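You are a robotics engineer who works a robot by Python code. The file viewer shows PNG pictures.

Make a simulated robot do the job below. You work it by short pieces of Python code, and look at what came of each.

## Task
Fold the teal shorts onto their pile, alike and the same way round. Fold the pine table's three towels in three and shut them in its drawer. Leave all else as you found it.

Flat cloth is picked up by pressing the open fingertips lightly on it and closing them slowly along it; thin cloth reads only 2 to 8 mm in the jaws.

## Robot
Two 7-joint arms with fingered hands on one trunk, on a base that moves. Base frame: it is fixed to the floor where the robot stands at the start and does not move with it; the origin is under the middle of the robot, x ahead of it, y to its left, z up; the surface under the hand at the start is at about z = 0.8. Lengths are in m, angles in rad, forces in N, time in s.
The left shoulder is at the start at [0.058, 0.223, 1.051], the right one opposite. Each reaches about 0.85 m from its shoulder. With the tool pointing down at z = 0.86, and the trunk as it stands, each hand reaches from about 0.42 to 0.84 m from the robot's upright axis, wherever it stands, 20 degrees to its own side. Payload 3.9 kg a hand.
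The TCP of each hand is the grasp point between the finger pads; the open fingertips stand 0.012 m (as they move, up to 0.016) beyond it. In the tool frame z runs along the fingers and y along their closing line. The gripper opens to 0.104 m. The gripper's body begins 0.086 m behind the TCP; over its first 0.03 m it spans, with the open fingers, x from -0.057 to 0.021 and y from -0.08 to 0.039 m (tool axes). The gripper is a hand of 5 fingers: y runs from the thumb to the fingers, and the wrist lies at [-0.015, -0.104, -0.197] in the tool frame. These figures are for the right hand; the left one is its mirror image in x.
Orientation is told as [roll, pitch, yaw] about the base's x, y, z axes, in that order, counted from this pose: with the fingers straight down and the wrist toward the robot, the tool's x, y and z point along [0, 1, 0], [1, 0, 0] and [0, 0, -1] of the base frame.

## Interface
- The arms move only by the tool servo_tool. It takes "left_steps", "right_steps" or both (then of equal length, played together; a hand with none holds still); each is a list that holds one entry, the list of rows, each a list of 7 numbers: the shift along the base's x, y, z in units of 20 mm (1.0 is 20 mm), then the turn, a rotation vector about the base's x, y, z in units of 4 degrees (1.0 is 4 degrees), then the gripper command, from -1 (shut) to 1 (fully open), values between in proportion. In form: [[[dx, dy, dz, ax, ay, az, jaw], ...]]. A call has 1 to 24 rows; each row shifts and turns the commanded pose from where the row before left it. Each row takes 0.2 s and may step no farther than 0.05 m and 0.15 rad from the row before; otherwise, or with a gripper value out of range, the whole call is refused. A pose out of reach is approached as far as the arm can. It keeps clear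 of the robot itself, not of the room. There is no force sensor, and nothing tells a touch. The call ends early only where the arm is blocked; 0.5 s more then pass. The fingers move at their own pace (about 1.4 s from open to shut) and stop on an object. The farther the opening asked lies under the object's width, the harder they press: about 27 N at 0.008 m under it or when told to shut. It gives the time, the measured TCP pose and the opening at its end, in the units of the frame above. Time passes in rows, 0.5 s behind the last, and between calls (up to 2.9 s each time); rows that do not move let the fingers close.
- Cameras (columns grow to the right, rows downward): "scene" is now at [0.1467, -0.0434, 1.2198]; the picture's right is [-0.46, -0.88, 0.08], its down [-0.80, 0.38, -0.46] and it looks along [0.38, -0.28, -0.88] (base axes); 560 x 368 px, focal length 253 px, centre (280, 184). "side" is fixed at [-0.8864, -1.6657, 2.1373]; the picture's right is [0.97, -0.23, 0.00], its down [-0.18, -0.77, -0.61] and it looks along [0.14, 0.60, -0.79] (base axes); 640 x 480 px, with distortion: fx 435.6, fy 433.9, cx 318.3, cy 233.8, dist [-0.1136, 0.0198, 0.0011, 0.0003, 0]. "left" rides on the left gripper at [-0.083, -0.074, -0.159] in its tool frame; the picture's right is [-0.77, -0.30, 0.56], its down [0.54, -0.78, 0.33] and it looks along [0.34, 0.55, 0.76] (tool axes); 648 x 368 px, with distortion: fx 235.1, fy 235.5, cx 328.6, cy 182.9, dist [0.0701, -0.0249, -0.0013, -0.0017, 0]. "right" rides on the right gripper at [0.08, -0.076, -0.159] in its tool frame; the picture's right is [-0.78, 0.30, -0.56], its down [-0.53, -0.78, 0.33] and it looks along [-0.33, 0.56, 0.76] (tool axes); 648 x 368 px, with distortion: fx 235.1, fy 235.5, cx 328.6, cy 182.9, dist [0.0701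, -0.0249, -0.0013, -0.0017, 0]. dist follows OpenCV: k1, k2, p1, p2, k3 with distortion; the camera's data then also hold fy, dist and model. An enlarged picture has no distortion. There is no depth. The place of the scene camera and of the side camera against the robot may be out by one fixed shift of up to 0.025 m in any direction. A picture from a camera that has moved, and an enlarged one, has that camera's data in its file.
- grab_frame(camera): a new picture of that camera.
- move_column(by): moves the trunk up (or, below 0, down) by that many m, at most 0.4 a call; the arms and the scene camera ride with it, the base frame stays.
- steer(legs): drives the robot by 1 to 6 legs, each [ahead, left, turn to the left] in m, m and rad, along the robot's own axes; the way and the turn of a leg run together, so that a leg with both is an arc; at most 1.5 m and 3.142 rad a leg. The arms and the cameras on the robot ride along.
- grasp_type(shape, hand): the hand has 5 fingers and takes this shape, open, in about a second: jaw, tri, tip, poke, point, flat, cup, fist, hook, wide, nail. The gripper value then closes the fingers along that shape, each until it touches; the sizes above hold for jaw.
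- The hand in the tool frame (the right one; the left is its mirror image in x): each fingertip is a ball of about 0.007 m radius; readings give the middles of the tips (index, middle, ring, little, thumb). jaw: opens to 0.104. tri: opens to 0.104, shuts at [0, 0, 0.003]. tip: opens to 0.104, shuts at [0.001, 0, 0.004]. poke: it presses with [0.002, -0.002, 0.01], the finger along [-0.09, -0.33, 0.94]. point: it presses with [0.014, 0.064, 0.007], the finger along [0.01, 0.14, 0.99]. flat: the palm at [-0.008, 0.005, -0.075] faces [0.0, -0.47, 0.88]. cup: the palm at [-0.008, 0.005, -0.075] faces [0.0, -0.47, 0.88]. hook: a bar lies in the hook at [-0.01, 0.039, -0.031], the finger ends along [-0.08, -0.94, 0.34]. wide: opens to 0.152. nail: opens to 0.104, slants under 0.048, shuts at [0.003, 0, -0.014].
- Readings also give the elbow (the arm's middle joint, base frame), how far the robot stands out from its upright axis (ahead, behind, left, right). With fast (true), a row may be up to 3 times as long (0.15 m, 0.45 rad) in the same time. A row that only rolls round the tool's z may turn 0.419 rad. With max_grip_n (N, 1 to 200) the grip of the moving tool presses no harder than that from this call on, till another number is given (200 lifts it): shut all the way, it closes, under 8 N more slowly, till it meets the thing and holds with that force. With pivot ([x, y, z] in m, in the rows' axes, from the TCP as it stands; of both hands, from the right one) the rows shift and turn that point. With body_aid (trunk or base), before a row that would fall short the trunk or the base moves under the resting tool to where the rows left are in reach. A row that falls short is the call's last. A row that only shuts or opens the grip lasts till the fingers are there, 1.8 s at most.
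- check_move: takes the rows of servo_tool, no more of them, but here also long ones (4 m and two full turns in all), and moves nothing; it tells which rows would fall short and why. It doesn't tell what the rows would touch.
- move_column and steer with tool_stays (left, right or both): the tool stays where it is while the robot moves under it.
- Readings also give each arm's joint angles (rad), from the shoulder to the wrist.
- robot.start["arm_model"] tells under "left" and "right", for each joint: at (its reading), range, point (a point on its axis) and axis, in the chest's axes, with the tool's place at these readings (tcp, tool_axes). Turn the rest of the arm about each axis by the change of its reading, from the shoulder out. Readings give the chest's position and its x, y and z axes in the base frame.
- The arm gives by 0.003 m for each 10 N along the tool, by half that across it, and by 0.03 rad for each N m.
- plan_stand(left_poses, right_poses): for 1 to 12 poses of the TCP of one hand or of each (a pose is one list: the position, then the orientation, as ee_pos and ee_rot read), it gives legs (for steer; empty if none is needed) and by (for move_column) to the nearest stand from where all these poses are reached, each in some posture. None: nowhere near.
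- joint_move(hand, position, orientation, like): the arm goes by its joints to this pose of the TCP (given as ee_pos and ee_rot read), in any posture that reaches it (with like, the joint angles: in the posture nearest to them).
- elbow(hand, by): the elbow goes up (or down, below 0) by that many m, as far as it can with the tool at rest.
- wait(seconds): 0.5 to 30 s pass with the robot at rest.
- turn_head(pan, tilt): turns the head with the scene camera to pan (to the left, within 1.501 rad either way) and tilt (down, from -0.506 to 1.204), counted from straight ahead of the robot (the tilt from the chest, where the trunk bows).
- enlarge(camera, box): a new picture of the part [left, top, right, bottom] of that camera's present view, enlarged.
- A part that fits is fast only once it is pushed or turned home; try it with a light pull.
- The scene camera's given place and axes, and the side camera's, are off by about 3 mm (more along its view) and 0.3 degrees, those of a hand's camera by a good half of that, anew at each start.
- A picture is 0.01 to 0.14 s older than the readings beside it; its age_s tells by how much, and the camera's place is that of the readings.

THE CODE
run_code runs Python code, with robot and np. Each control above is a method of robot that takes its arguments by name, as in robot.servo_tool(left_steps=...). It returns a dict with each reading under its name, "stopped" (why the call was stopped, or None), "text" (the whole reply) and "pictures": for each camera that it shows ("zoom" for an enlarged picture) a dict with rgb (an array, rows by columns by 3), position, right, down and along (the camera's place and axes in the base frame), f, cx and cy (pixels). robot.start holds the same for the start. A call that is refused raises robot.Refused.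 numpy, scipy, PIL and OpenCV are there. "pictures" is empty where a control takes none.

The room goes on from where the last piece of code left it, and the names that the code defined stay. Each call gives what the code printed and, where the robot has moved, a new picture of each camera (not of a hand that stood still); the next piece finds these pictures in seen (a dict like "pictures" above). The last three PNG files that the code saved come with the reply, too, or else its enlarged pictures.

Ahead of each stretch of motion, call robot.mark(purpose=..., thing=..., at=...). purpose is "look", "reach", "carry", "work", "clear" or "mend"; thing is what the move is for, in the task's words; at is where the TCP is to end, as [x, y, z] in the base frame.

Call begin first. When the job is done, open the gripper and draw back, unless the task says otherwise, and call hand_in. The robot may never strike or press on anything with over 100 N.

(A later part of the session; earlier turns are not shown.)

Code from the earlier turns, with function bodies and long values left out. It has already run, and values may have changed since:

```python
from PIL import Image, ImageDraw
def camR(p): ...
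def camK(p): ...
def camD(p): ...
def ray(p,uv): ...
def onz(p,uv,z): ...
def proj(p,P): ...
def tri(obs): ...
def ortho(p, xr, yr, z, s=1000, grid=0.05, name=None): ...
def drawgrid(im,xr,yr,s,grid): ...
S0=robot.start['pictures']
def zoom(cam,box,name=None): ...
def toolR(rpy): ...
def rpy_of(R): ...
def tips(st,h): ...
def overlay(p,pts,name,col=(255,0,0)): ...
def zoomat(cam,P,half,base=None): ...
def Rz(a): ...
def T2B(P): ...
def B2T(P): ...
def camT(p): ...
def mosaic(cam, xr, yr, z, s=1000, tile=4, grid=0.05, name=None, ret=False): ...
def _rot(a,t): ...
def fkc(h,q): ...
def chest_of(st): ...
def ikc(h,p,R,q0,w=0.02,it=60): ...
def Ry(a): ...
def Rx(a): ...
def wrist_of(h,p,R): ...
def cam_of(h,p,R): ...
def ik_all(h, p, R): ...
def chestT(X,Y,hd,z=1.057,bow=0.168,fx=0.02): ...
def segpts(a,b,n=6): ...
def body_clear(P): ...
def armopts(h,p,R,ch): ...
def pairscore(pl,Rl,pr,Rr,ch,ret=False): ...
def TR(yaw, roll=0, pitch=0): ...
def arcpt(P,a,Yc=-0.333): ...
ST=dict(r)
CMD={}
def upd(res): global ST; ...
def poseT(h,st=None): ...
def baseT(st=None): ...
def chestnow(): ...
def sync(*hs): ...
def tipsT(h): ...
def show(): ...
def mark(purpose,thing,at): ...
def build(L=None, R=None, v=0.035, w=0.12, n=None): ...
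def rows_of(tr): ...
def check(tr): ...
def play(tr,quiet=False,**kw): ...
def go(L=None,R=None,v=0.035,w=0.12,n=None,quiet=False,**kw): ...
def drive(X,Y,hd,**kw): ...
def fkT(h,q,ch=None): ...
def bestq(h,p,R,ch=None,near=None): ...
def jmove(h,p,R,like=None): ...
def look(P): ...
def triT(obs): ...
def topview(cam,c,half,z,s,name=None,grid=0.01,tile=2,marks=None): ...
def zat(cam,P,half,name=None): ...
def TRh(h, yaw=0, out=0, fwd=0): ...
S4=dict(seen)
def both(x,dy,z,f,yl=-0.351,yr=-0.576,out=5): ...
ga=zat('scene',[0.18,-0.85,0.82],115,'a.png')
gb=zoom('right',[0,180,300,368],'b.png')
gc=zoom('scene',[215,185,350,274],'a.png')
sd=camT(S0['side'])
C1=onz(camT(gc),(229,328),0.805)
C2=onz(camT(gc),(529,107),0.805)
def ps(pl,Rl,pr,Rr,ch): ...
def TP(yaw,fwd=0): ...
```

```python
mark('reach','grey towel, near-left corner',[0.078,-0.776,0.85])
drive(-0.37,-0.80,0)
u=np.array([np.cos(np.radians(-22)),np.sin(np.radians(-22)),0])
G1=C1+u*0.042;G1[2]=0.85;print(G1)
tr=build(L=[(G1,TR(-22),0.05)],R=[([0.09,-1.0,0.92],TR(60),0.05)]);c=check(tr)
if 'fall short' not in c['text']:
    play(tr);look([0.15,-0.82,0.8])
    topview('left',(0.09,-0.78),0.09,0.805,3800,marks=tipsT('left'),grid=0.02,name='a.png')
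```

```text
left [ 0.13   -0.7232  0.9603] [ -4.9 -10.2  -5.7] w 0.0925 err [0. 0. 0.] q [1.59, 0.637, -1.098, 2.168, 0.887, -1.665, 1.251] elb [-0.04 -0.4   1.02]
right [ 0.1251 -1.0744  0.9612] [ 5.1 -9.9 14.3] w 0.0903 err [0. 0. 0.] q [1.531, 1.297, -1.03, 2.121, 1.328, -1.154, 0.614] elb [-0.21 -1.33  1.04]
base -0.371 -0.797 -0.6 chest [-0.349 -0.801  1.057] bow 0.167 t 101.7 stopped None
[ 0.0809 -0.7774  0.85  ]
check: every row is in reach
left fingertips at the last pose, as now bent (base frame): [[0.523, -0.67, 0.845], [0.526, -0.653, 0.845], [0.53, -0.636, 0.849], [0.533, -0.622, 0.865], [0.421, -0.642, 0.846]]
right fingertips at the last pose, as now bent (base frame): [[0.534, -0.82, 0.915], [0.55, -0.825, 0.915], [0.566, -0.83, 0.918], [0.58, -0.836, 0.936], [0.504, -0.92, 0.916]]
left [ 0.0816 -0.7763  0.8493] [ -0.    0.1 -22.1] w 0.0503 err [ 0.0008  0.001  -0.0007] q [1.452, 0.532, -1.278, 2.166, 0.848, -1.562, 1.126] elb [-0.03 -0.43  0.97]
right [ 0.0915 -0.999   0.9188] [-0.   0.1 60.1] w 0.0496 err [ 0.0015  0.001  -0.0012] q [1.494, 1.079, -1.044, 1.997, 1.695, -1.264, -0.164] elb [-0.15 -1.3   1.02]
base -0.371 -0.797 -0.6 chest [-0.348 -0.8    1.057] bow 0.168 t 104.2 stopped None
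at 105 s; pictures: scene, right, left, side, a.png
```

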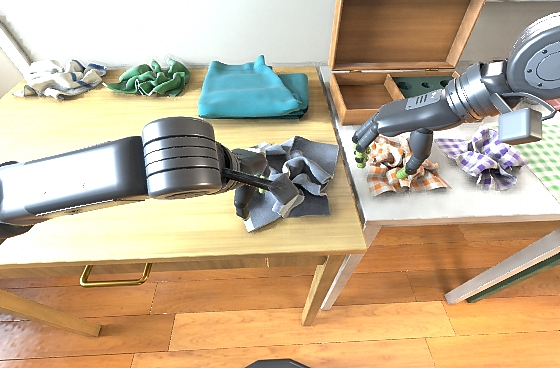

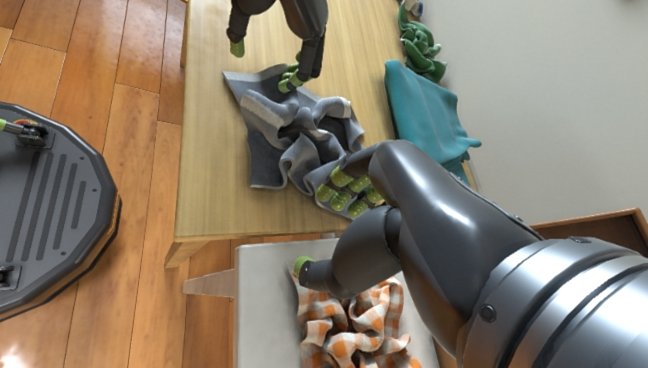

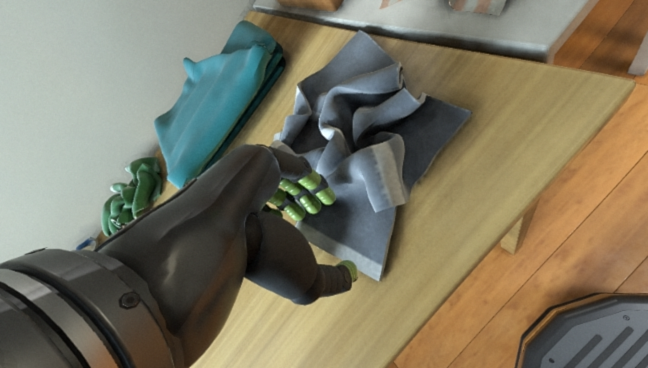

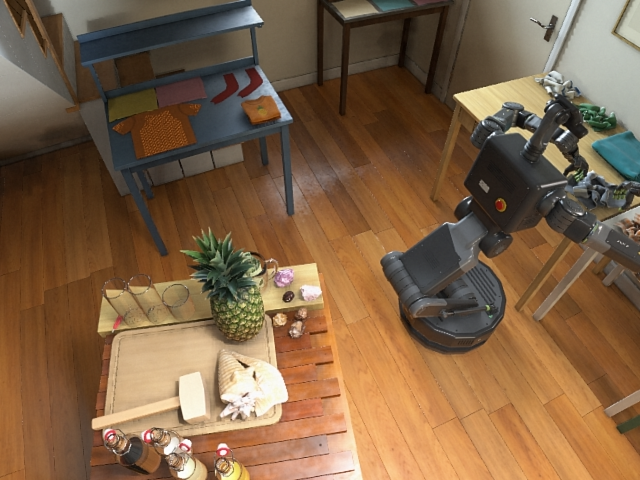

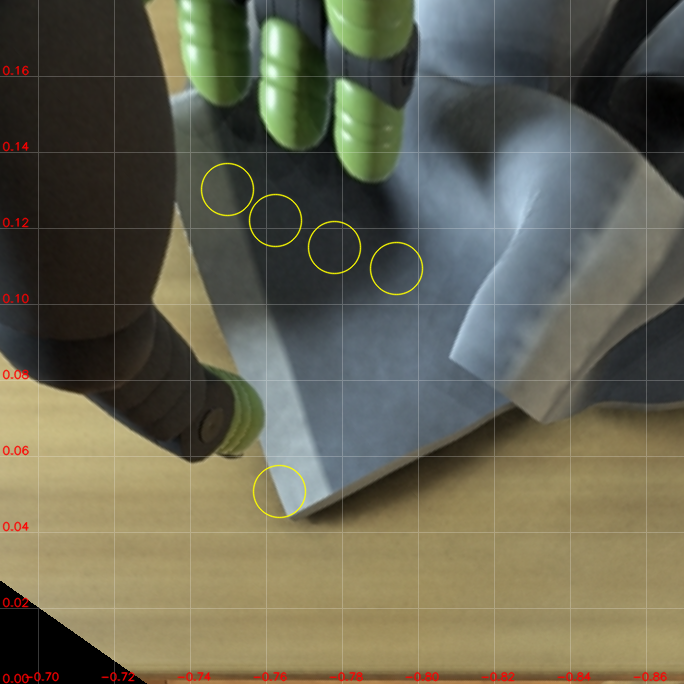

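```python
def pinch(L=None,R=None,z=0.8115,n=10,shift=None):
    # L, R: (x,y) of the TCP; press lightly, then close slowly
    k={}
    for h,key,x in (('left','L',L),('right','R',R)):
        if x is not None: k[key]=[([x[0],x[1],z+0.016],),([x[0],x[1],z],)]
    go(**k,v=[0.015,0.007],quiet=True)
    for h,x in (('left',L),('right',R)):
        if x is not None: print(h,'give',round(poseT(h)[0][2]-z,4))
    k={}
    for h,key,x in (('left','L',L),('right','R',R)):
        if x is not None:
            d=np.zeros(3) if not shift else CMD[h][1][:,1]*shift
            k[key]=[(np.array([x[0],x[1],z])+d,None,0.0)]
    go(**k,n=n)
mark('reach','grey towel, near-left corner',[0.082,-0.781,0.812])
pinch(L=(0.082,-0.781))
print(ST['left_fingertips'])
zat('left',[0.08,-0.78,0.81],80,'a.png');zat('right',[0.08,-0.78,0.81],70,'b.png');
```

```text
left give 0.0029
left [ 0.0832 -0.7803  0.8132] [ -0.1  -0.2 -22.1] w 0.0109 err [0.0012 0.0007 0.0017] q [1.379, 0.531, -1.328, 2.147, 0.744, -1.506, 1.131] elb [-0.03 -0.43  0.95]
right [ 0.0914 -0.999   0.9189] [-0.   0.1 60.1] w 0.0496 err [ 0.0014  0.001  -0.0011] q [1.494, 1.077, -1.045, 1.995, 1.695, -1.264, -0.164] elb [-0.15 -1.3   1.02]
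base -0.371 -0.797 -0.6 chest [-0.348 -0.8    1.057] bow 0.168 t 109.5 stopped None
[[-0.0053, 0.0126, 0.0034], [0.0113, 0.0123, 0.0017], [0.0268, 0.0087, 0.0001], [0.0421, 0.011, -0.012], [0.0001, -0.0025, 0.0008]]
at 110 s; pictures: scene, left, side, a.png, b.png
```

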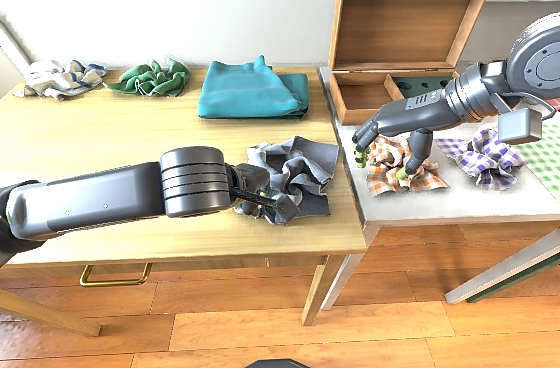

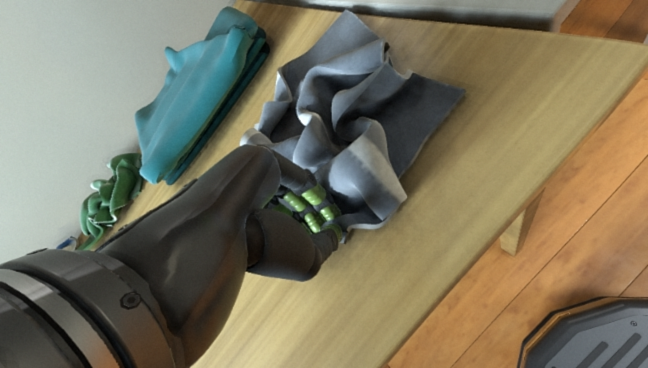

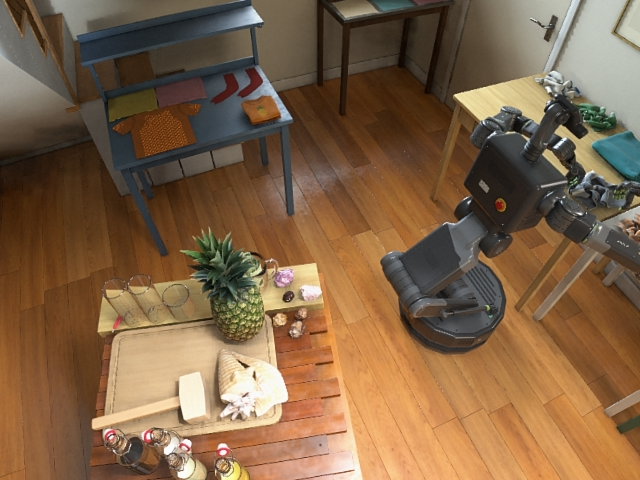

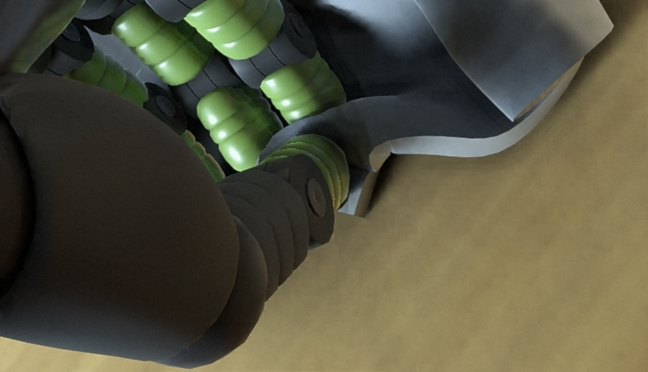

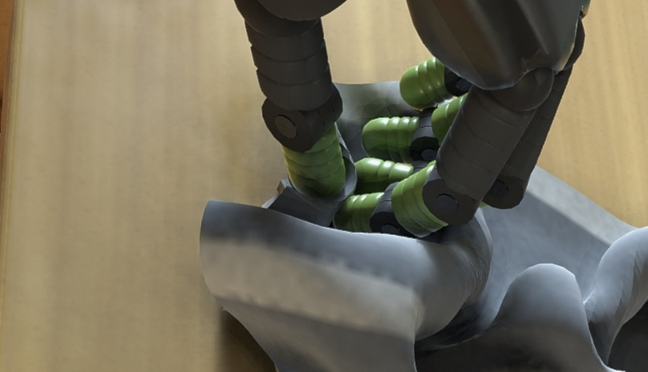

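```python
mark('work','grey towel, near edge',[0.075,-0.63,0.835])
go(L=[([0.08,-0.765,0.83],TR(-26)),([0.075,-0.63,0.835],TR(-48))],v=[0.012,0.022])
mosaic('scene',(-0.02,0.38),(-1.02,-0.55),0.815,s=2000,name='a.png',tile=4);
zr=zat('right',[0.1,-0.85,0.81],120,'b.png');
```

```text
left [ 0.0757 -0.6293  0.8347] [ -0.1   0.1 -47.8] w 0.0029 err [ 0.0007  0.0007 -0.0003] q [1.361, 1.11, -1.192, 2.183, 1.316, -1.065, 0.237] elb [-0.15 -0.29  1.  ]
right [ 0.0915 -0.9981  0.919 ] [-0.   0.1 60.1] w 0.0496 err [ 0.0015  0.0019 -0.001 ] q [1.494, 1.077, -1.044, 1.995, 1.695, -1.264, -0.164] elb [-0.15 -1.3   1.02]
base -0.371 -0.797 -0.6 chest [-0.348 -0.799  1.057] bow 0.168 t 112.5 stopped None
at 113 s; pictures: scene, left, side, a.png, b.png
```

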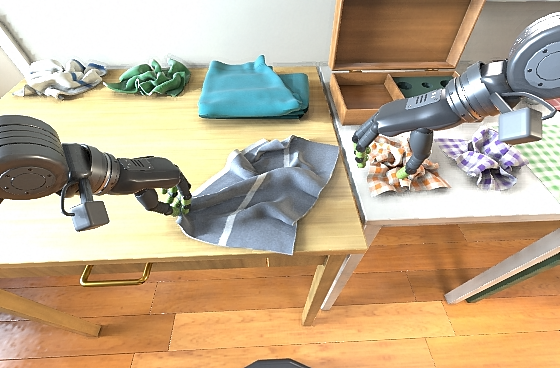

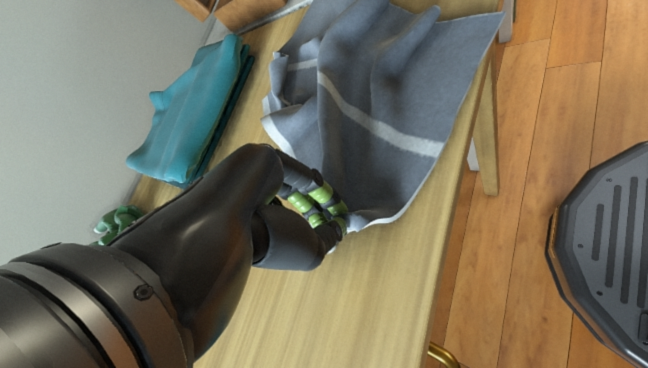

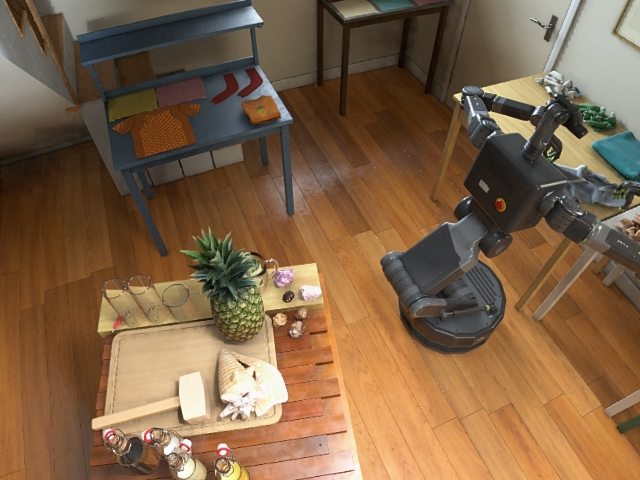

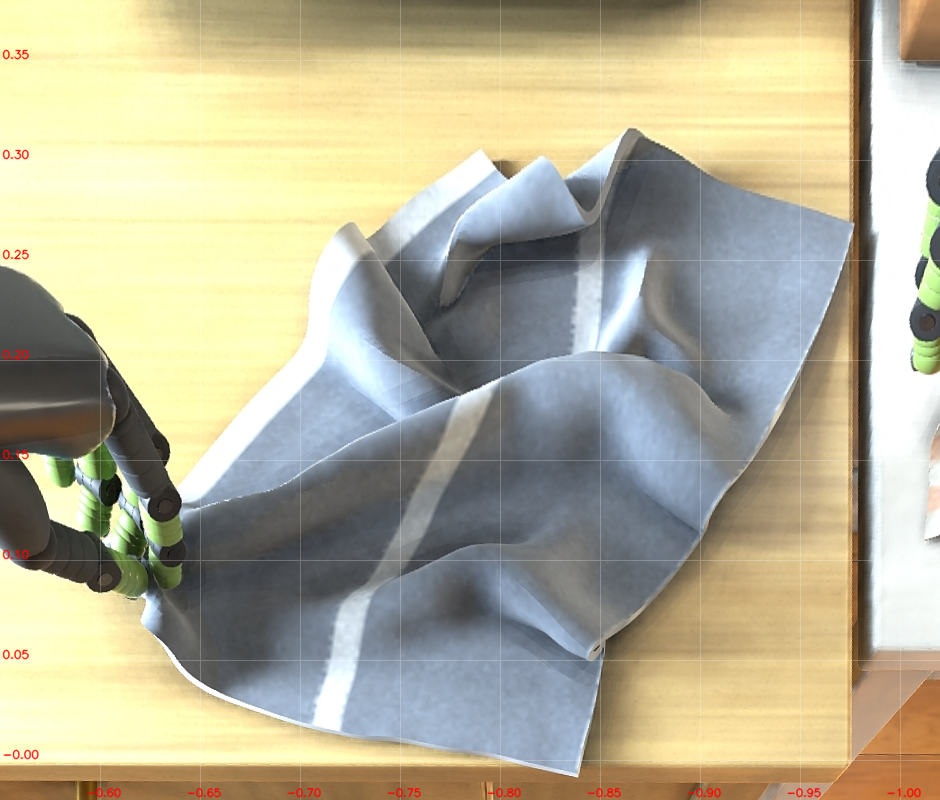

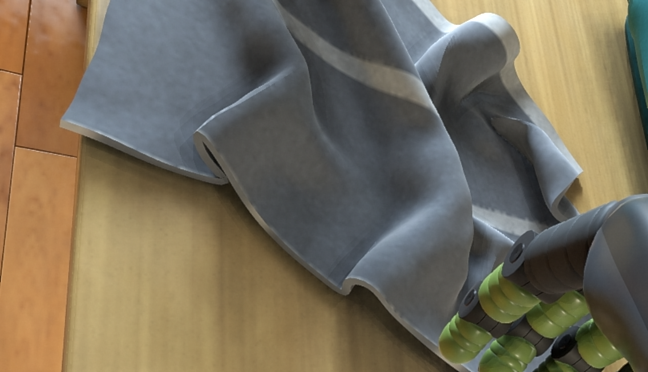

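```python
C2=onz(camT(zr),(62,122),0.806);print(C2)
u=np.array([np.cos(np.radians(48)),np.sin(np.radians(48)),0])
G2=C2+u*0.047;G2[2]=0.845;print(G2)
tr=build(R=[([0.04,-0.86,0.90],TR(52),0.05),(G2,TR(48),0.05)]);c=check(tr)
if 'fall short' not in c['text']:
    mark('reach','grey towel, near-right corner',G2);play(tr)
    topview('right',(0.04,-0.81),0.08,0.805,4000,marks=tipsT('right'),grid=0.02,name='a.png')
```

```text
[-0.0091 -0.8416  0.806 ]
[ 0.0224 -0.8067  0.845 ]
check: every row is in reach
right fingertips at the last pose, as now bent (base frame): [[0.433, -0.662, 0.84], [0.447, -0.671, 0.84], [0.462, -0.679, 0.843], [0.475, -0.685, 0.856], [0.404, -0.72, 0.841]]
left [ 0.0754 -0.6292  0.8343] [ -0.2   0.  -47.8] w 0.0029 err [ 0.0004  0.0008 -0.0007] q [1.358, 1.108, -1.194, 2.183, 1.311, -1.063, 0.237] elb [-0.15 -0.29  1.  ]
right [ 0.0242 -0.8066  0.8439] [ 0.1  0.3 48.2] w 0.0496 err [ 0.0018  0.0001 -0.0011] q [1.466, 0.593, -1.323, 2.262, 1.005, -1.321, 0.789] elb [-0.04 -1.19  0.98]
base -0.371 -0.797 -0.6 chest [-0.348 -0.798  1.058] bow 0.167 t 115.2 stopped None
at 115 s; pictures: scene, right, side, a.png
```

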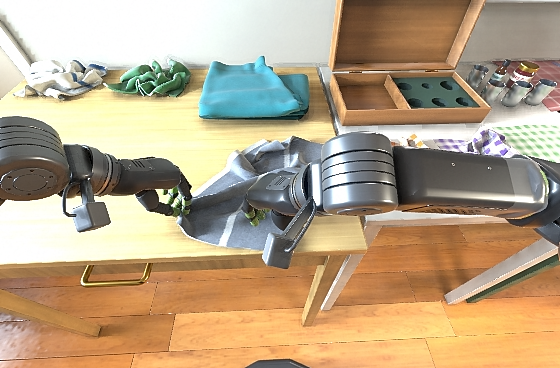

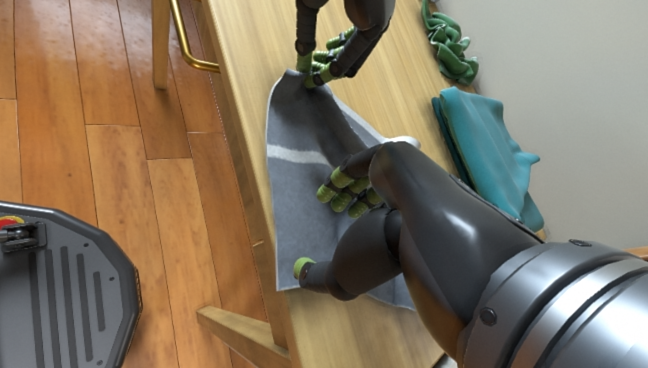

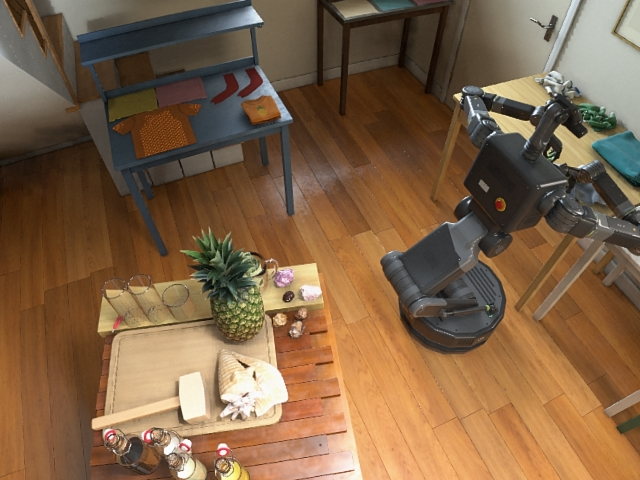

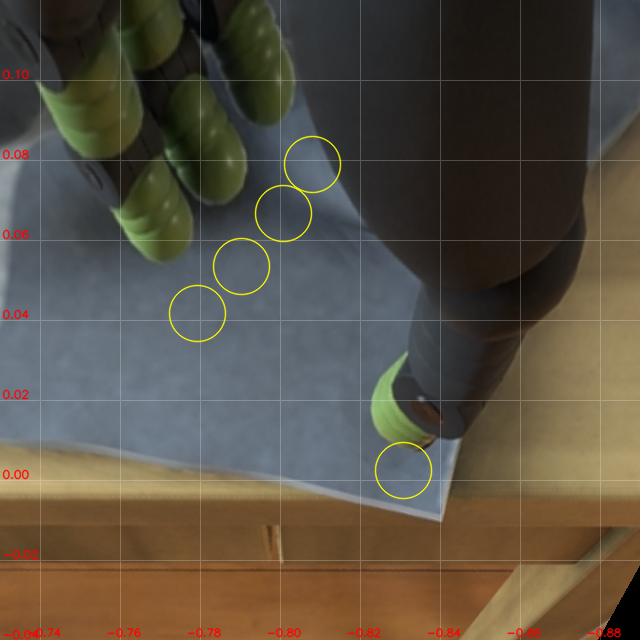

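```python
mark('reach','grey towel, near-right corner',[0.026,-0.804,0.812])
go(R=[([0.025,-0.804,0.8275],TR(55)),([0.025,-0.804,0.8115],)],v=[0.015,0.007],quiet=True);print(poseT('right')[0])
go(R=[([0.025,-0.804,0.8115],None,0.0)],n=10)
print(ST['left_fingertips'],ST['right_fingertips'])
zat('right',[0.025,-0.80,0.81],80,'a.png');zat('right',[0.075,-0.63,0.83],50,'b.png');
```

```text
[ 0.0268 -0.8033  0.8139]
left [ 0.0751 -0.6292  0.8343] [ -0.2   0.  -47.8] w 0.0027 err [ 0.0001  0.0008 -0.0007] q [1.356, 1.108, -1.194, 2.182, 1.312, -1.061, 0.237] elb [-0.15 -0.29  1.  ]
right [ 0.0266 -0.8018  0.8135] [ 0.  -0.4 55. ] w 0.0106 err [0.0016 0.0022 0.002 ] q [1.401, 0.611, -1.361, 2.217, 0.984, -1.201, 0.63] elb [-0.05 -1.2   0.96]
base -0.371 -0.797 -0.6 chest [-0.349 -0.798  1.058] bow 0.166 t 120.2 stopped None
[[-0.0086, 0.0141, 0.0046], [0.0115, 0.0092, 0.0031], [0.0273, 0.0039, 0.0004], [0.0431, 0.0069, -0.0127], [-0.0038, 0.0004, -0.0002]] [[0.0046, 0.0138, 0.0039], [-0.0119, 0.0134, 0.0034], [-0.0281, 0.0091, -0.0005], [-0.0421, 0.0093, -0.0127], [0.001, -0.0011, -0.0015]]
at 120 s; pictures: scene, right, side, a.png, b.png
```

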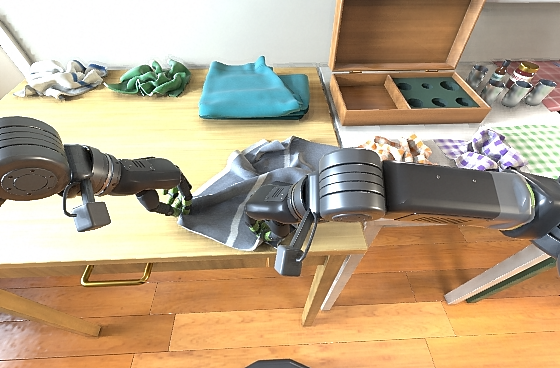

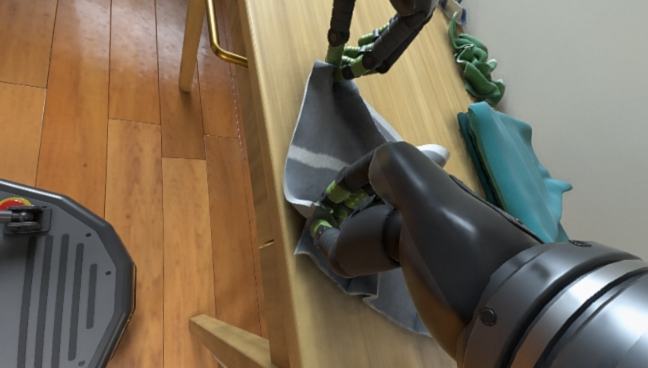

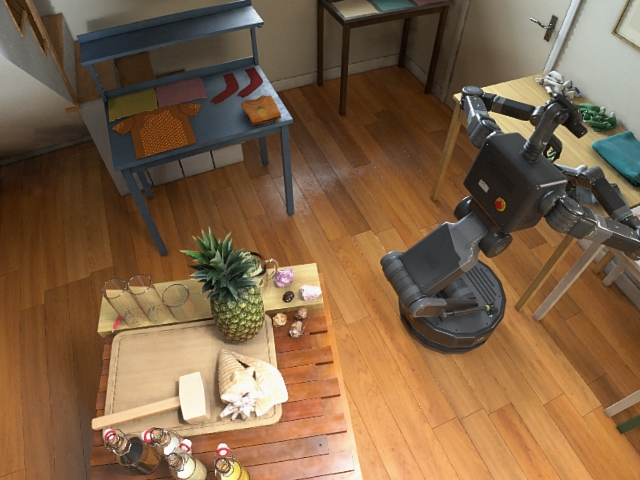

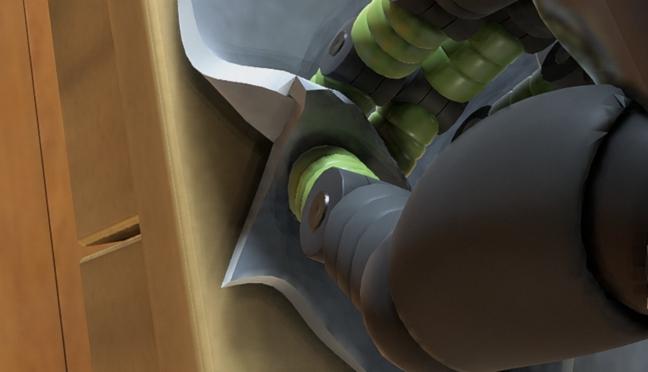

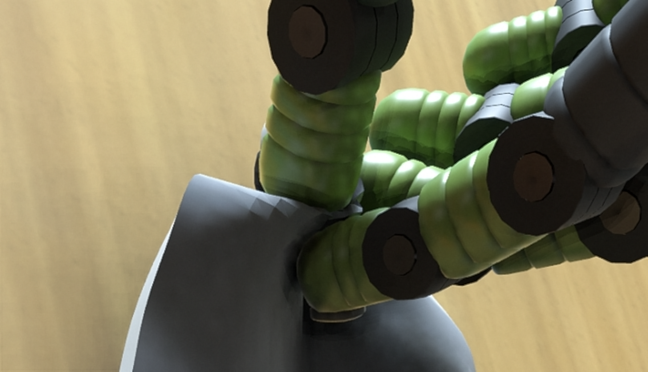

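```python
tr=build(L=[([0.085,-0.645,0.88],TP(-50,0)),([0.12,-0.70,1.05],TP(-50,8)),([0.12,-0.705,1.235],TP(-50,22))],
         R=[([0.055,-0.825,0.875],TP(55,0)),([0.12,-0.885,1.05],TP(55,8)),([0.12,-0.89,1.235],TP(55,22))],v=[0.018,0.028,0.028])
c=check(tr)
if 'fall short' not in c['text']:
    mark('work','grey towel',[0.12,-0.89,1.235]);play(tr);look([0.12,-0.8,0.98])
    zb=zoom('side',[520,90,640,230],'b.png');
```

```text
check: every row is in reach
left fingertips at the last pose, as now bent (base frame): [[0.505, -0.591, 1.231], [0.513, -0.572, 1.237], [0.517, -0.557, 1.243], [0.525, -0.548, 1.26], [0.496, -0.578, 1.233]]
right fingertips at the last pose, as now bent (base frame): [[0.534, -0.742, 1.232], [0.547, -0.75, 1.237], [0.559, -0.762, 1.244], [0.567, -0.767, 1.26], [0.53, -0.757, 1.234]]
left [ 0.1209 -0.7053  1.2348] [ 17.  -14.  -52.3] w 0.0019 err [ 0.0009 -0.0003 -0.0002] q [2.176, 0.588, -0.958, 1.628, 1.539, -1.574, 0.175] elb [-0.06 -0.41  1.18]
right [ 0.1225 -0.8901  1.2336] [-18.5 -12.3  57. ] w 0.0061 err [ 0.0025 -0.0001 -0.0014] q [2.173, 0.562, -0.963, 1.587, 1.578, -1.56, 0.072] elb [-0.06 -1.19  1.18]
base -0.371 -0.797 -0.6 chest [-0.348 -0.799  1.057] bow 0.168 t 124.5 stopped None
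at 126 s; pictures: scene, right, left, side, b.png
```

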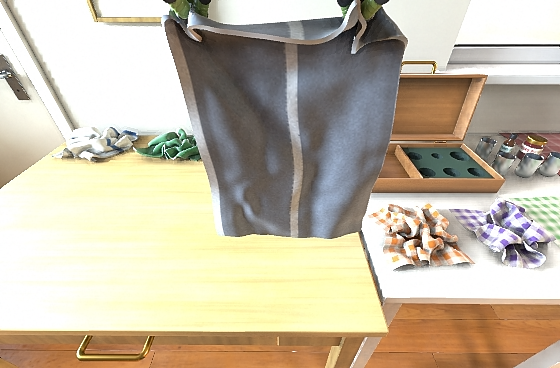

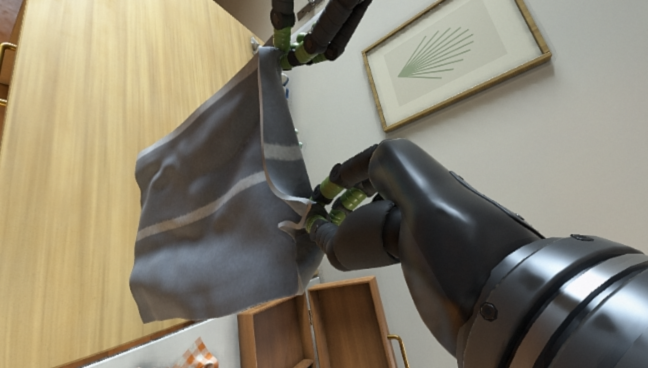

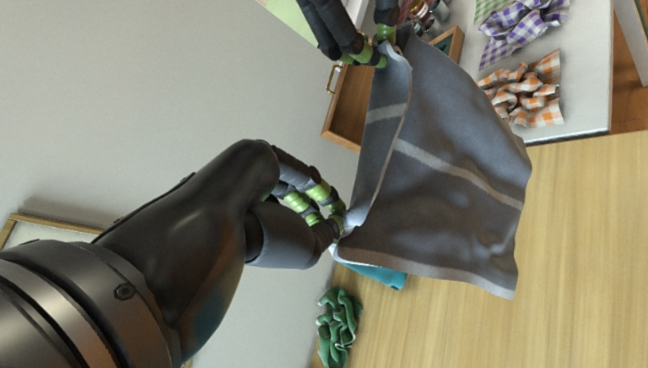

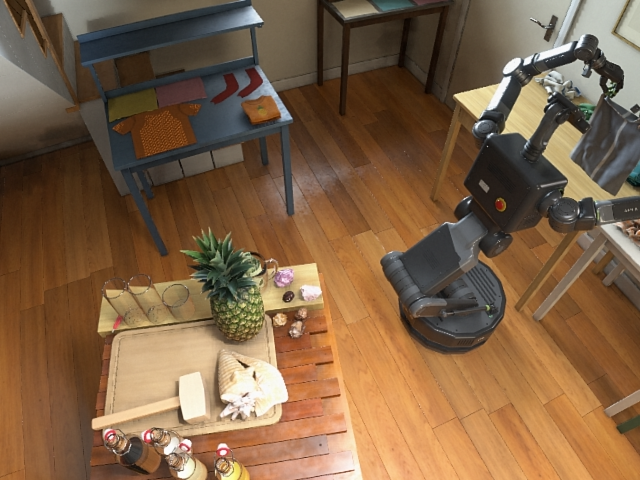

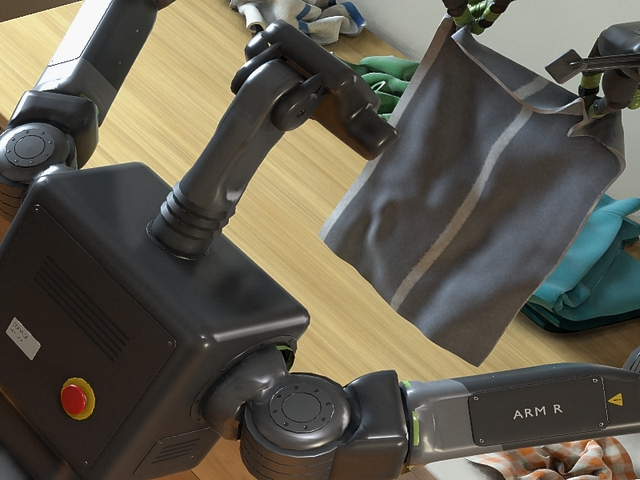

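```python
S7=dict(seen)
print('BL',triT([(S7['left'],(513,299)),(S7['right'],(136,157)),(zb,(320,237)),(S7['scene'],(217,234))]))
print('BR',triT([(S7['left'],(532,172)),(S7['right'],(143,323)),(zb,(480,366)),(S7['scene'],(360,230))]))
print('stripe bottom',triT([(S7['left'],(522,207)),(S7['right'],(137,236)),(zb,(394,307)),(S7['scene'],(294,237))]))
print('stripe top',triT([(S7['left'],(402,110)),(S7['right'],(265,152)),(zb,(519,96)),(S7['scene'],(296,39))]))
print('top right',triT([(zb,(569,135)),(S7['right'],(279,224)),(S7['scene'],(352,53))]))
print('top left',triT([(zb,(447,16)),(S7['scene'],(164,17))]))
zoom('left',[290,170,420,280],'a.png');zoom('right',[240,150,380,290],'b.png');zoom('right',[230,10,350,110],'c.png');
```

```text
BL (array([ 0.1275, -0.6894,  0.8978]), [array([0.7, 0.6]), array([ 3.1, -2.6]), array([-1.3, -1.5]), array([4.2, 2.1])])
BR (array([ 0.1459, -0.9377,  0.8763]), [array([-10.6, -21. ]), array([  2.7, -10.4]), array([-12.6,   2.2]), array([-7.6,  6.3])])
stripe bottom (array([ 0.1287, -0.8261,  0.8919]), [array([1.1, 2.4]), array([0.9, 0.9]), array([ 1.2, -2. ]), array([1.6, 0.9])])
stripe top (array([ 0.0942, -0.8165,  1.2154]), [array([ 1.1, -0.7]), array([ 4.1, -4.7]), array([-0.4, -0.5]), array([3.3, 4.7])])
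top right (array([ 0.1116, -0.8759,  1.2011]), [array([-1.6, -1.3]), array([ 3.1, -2. ]), array([2.8, 3.1])])
top left (array([ 0.1056, -0.6902,  1.2356]), [array([-0.9, -0.7]), array([1.5, 0.4])])
at 128 s; pictures: a.png, b.png, c.png
```

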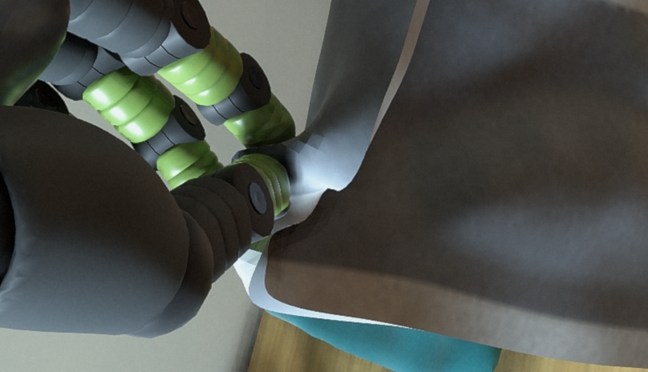

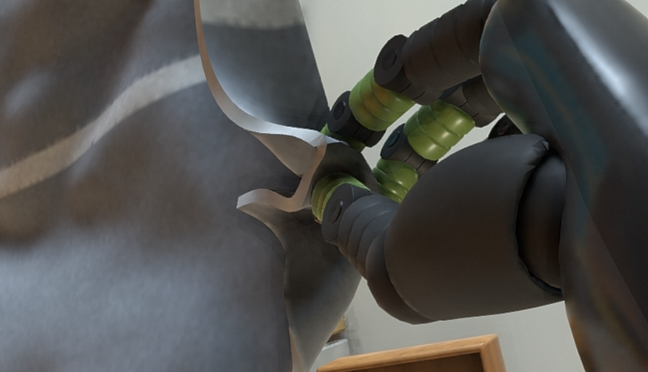

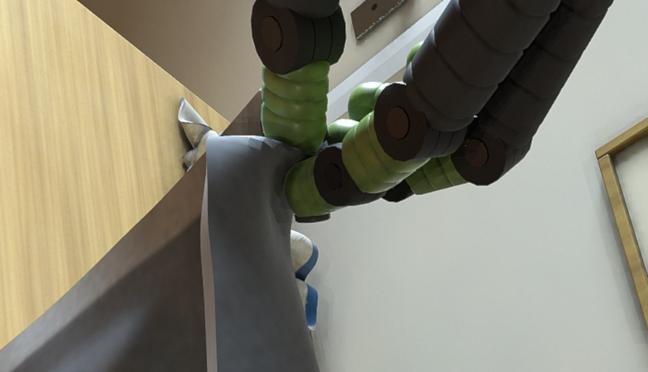

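```python
def two(x,z,f,yl,yr,al=-50,ar=55): return ([x,yl,z],TP(al,f)),([x,yr,z],TP(ar,f))
def run2(wp,v,purpose,thing,w=0.12,g=None):
    L=[a+((g[i],) if g else ()) for i,(a,b) in enumerate(wp)];R=[b+((g[i],) if g else ()) for i,(a,b) in enumerate(wp)]
    tr=build(L=L,R=R,v=v,w=w);c=check(tr)
    if 'fall short' in c['text']: return False
    mark(purpose,thing,wp[-1][1][0]);return play(tr)
yl,yr=-0.690,-0.877
look([0.15,-0.8,0.86])
run2([two(0.035,1.168,18,yl,yr),two(0.062,1.135,16,yl,yr),two(0.28,0.918,10,yl,yr)],[0.022,0.012,0.02],'work','grey towel')
mosaic('scene',(-0.02,0.40),(-1.02,-0.6),0.805,s=2000,name='a.png',tile=3);zb=zoom('side',[540,130,640,230],'b.png');
```

```text
check: every row is in reach
left fingertips at the last pose, as now bent (base frame): [[0.659, -0.549, 0.912], [0.668, -0.529, 0.916], [0.673, -0.514, 0.921], [0.683, -0.503, 0.936], [0.651, -0.535, 0.917]]
right fingertips at the last pose, as now bent (base frame): [[0.684, -0.7, 0.913], [0.702, -0.711, 0.915], [0.714, -0.723, 0.92], [0.725, -0.728, 0.935], [0.682, -0.715, 0.916]]
left [ 0.2799 -0.6905  0.9178] [  7.4  -6.5 -50.3] w 0.0019 err [-0.0001 -0.0005 -0.0002] q [1.585, 0.602, -1.154, 1.443, 1.344, -1.11, -0.115] elb [-0.03 -0.41  1.02]
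right [ 0.281  -0.8763  0.9166] [-8.2 -5.8 55.6] w 0.005 err [ 0.001   0.0007 -0.0014] q [1.607, 0.506, -1.176, 1.37, 1.381, -1.107, -0.206] elb [-0.02 -1.17  1.02]
base -0.371 -0.797 -0.6 chest [-0.346 -0.799  1.057] bow 0.17 t 134.0 stopped None
at 134 s; pictures: scene, right, left, side, a.png, b.png
```

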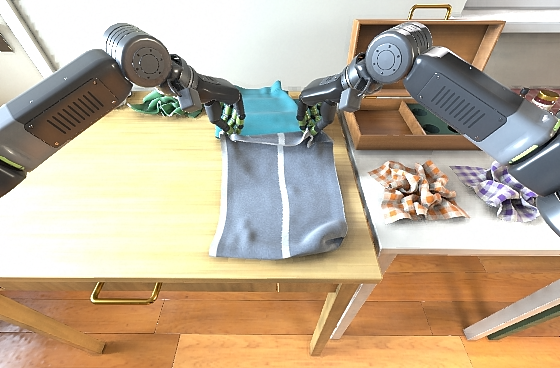

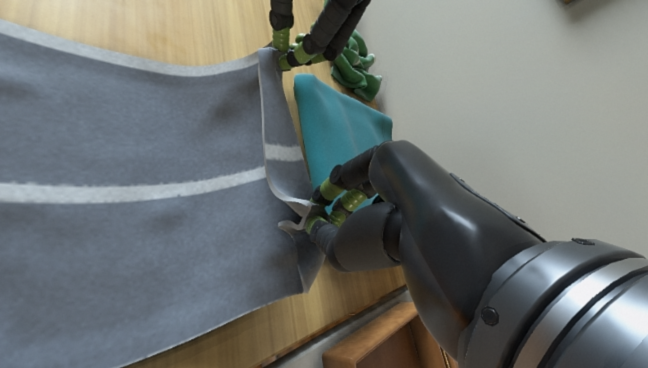

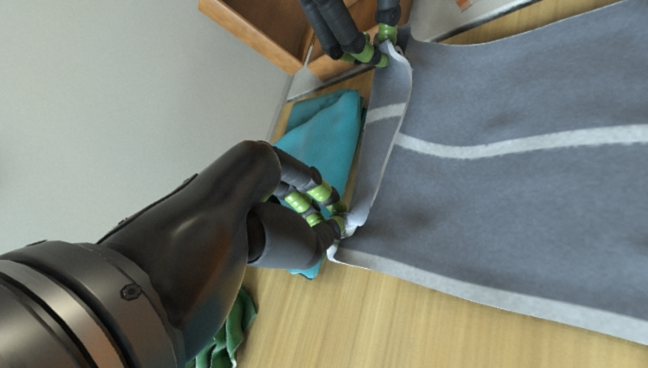

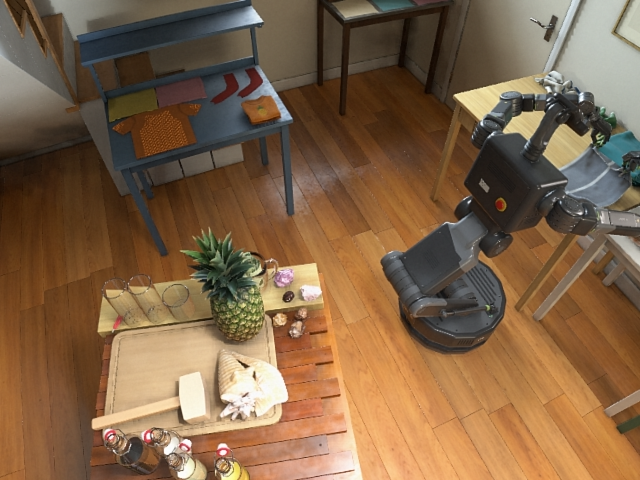

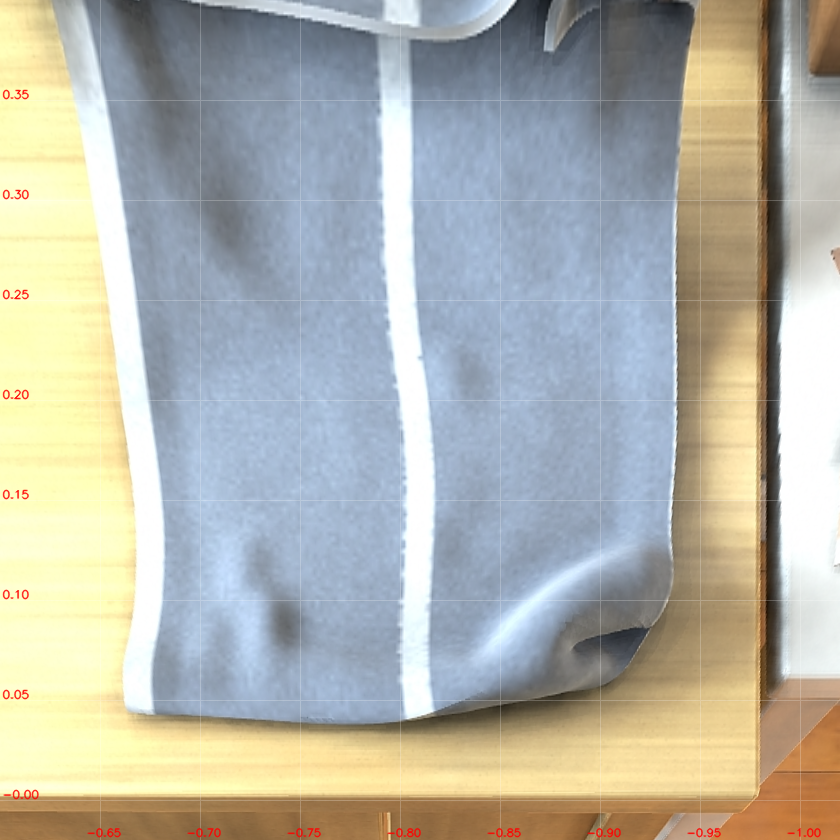

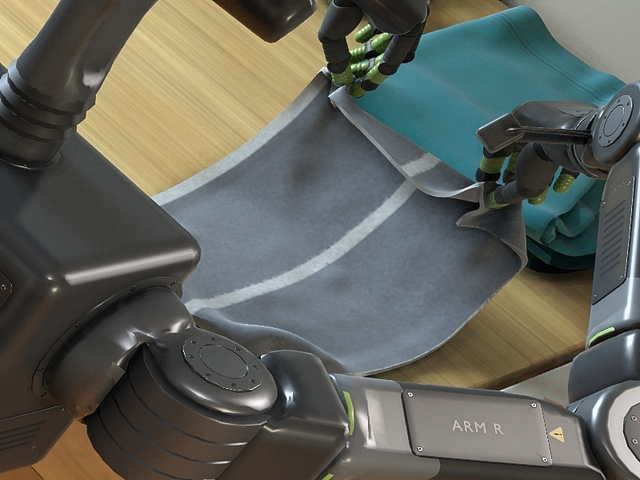

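```python
run2([two(0.08,1.14,16,yl,yr),two(-0.04,1.16,14,yl,yr),two(-0.045,1.10,12,yl,yr),two(0.10,1.075,12,yl,yr),two(0.28,0.918,10,yl,yr)],[0.032,0.025,0.018,0.02,0.02],'mend','grey towel, tucked corner')
mosaic('scene',(-0.04,0.40),(-1.02,-0.6),0.805,s=2000,name='a.png',tile=3);zb=zoom('side',[540,130,640,230],'b.png');
```

```text
check: every row is in reach
left fingertips at the last pose, as now bent (base frame): [[0.659, -0.548, 0.912], [0.667, -0.529, 0.917], [0.673, -0.514, 0.922], [0.683, -0.503, 0.936], [0.651, -0.535, 0.917]]
right fingertips at the last pose, as now bent (base frame): [[0.684, -0.699, 0.913], [0.701, -0.711, 0.916], [0.713, -0.724, 0.921], [0.725, -0.727, 0.935], [0.682, -0.714, 0.916]]
left [ 0.2794 -0.69    0.9183] [  7.3  -6.7 -50.4] w 0.0019 err [-0.0006  0.      0.0003] q [1.581, 0.604, -1.148, 1.443, 1.346, -1.108, -0.12] elb [-0.03 -0.41  1.02]
right [ 0.2815 -0.8761  0.9175] [-8.4 -6.  55.7] w 0.005 err [ 0.0015  0.0009 -0.0005] q [1.613, 0.508, -1.187, 1.37, 1.386, -1.096, -0.206] elb [-0.02 -1.17  1.02]
base -0.371 -0.797 -0.6 chest [-0.346 -0.799  1.057] bow 0.169 t 142.6 stopped None
at 143 s; pictures: scene, side, a.png, b.png
```

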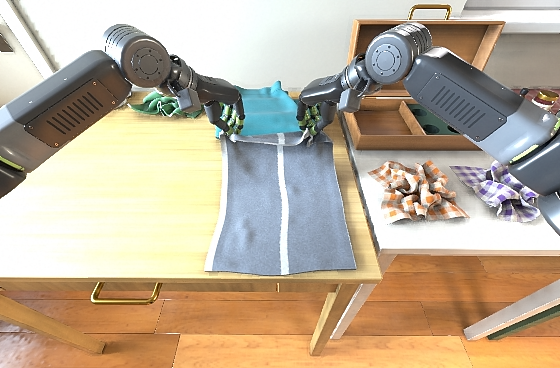

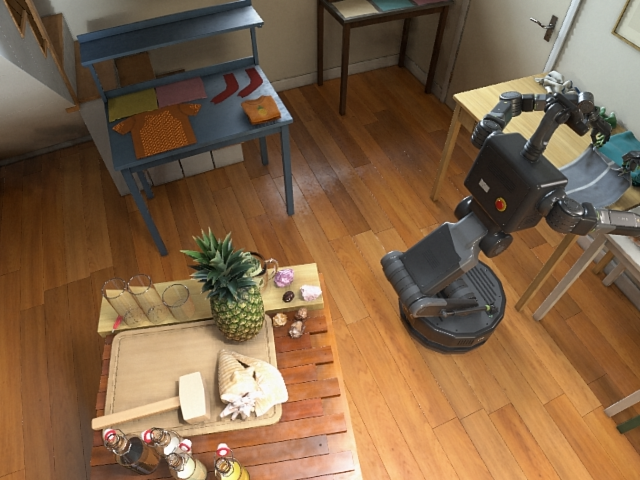

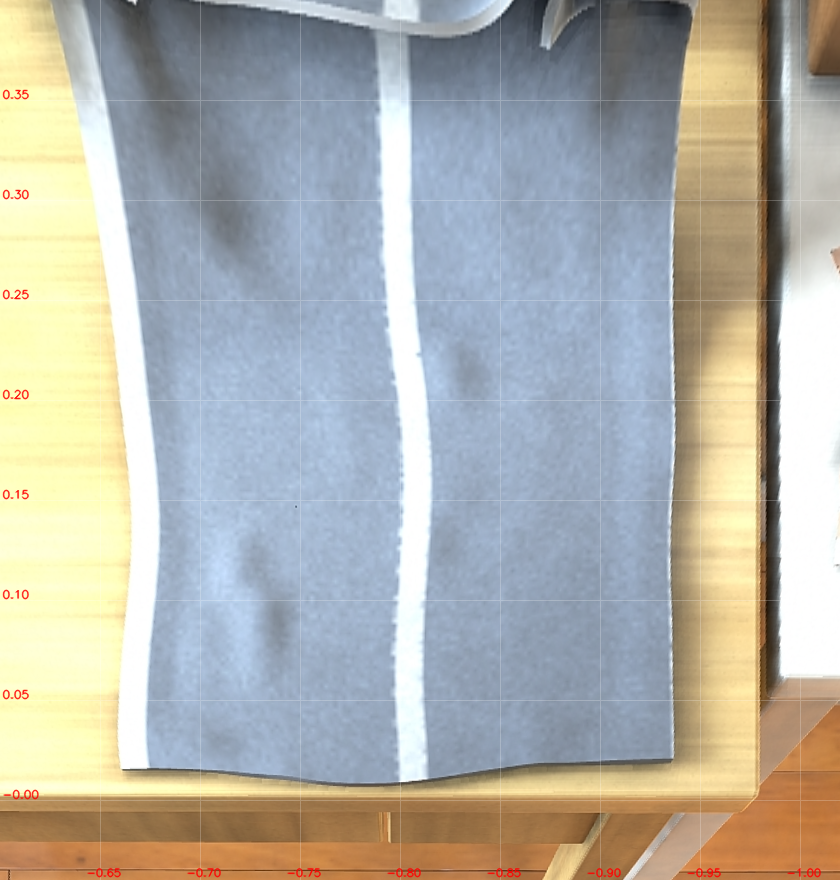

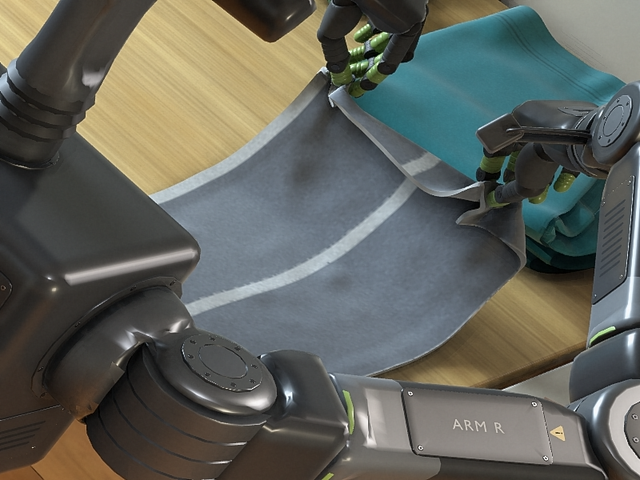

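```python
run2([two(0.255,0.895,12,yl,yr),two(0.192,0.835,18,yl,yr)],[0.014,0.014],'work','grey towel, first fold')
mosaic('scene',(-0.04,0.36),(-1.02,-0.6),0.815,s=2000,name='a.png',tile=3);zb=zoom('side',[550,150,630,220],'b.png');
```

```text
check: every row is in reach
left fingertips at the last pose, as now bent (base frame): [[0.573, -0.564, 0.83], [0.581, -0.544, 0.837], [0.586, -0.529, 0.842], [0.593, -0.519, 0.858], [0.564, -0.55, 0.834]]
right fingertips at the last pose, as now bent (base frame): [[0.598, -0.715, 0.83], [0.614, -0.726, 0.836], [0.626, -0.739, 0.842], [0.636, -0.743, 0.857], [0.595, -0.73, 0.833]]
left [ 0.1917 -0.6901  0.8349] [ 13.8 -11.5 -51.3] w 0.0019 err [-0.0003 -0.0001 -0.0001] q [1.342, 0.831, -1.211, 1.948, 0.946, -0.925, 0.211] elb [-0.09 -0.35  0.97]
right [ 0.193  -0.8763  0.8337] [-14.9 -10.4  56.3] w 0.0048 err [ 0.001   0.0007 -0.0013] q [1.393, 0.731, -1.265, 1.89, 0.979, -0.923, 0.148] elb [-0.07 -1.23  0.97]
base -0.371 -0.797 -0.6 chest [-0.348 -0.799  1.056] bow 0.169 t 145.0 stopped None
at 145 s; pictures: scene, right, left, side, a.png, b.png
```

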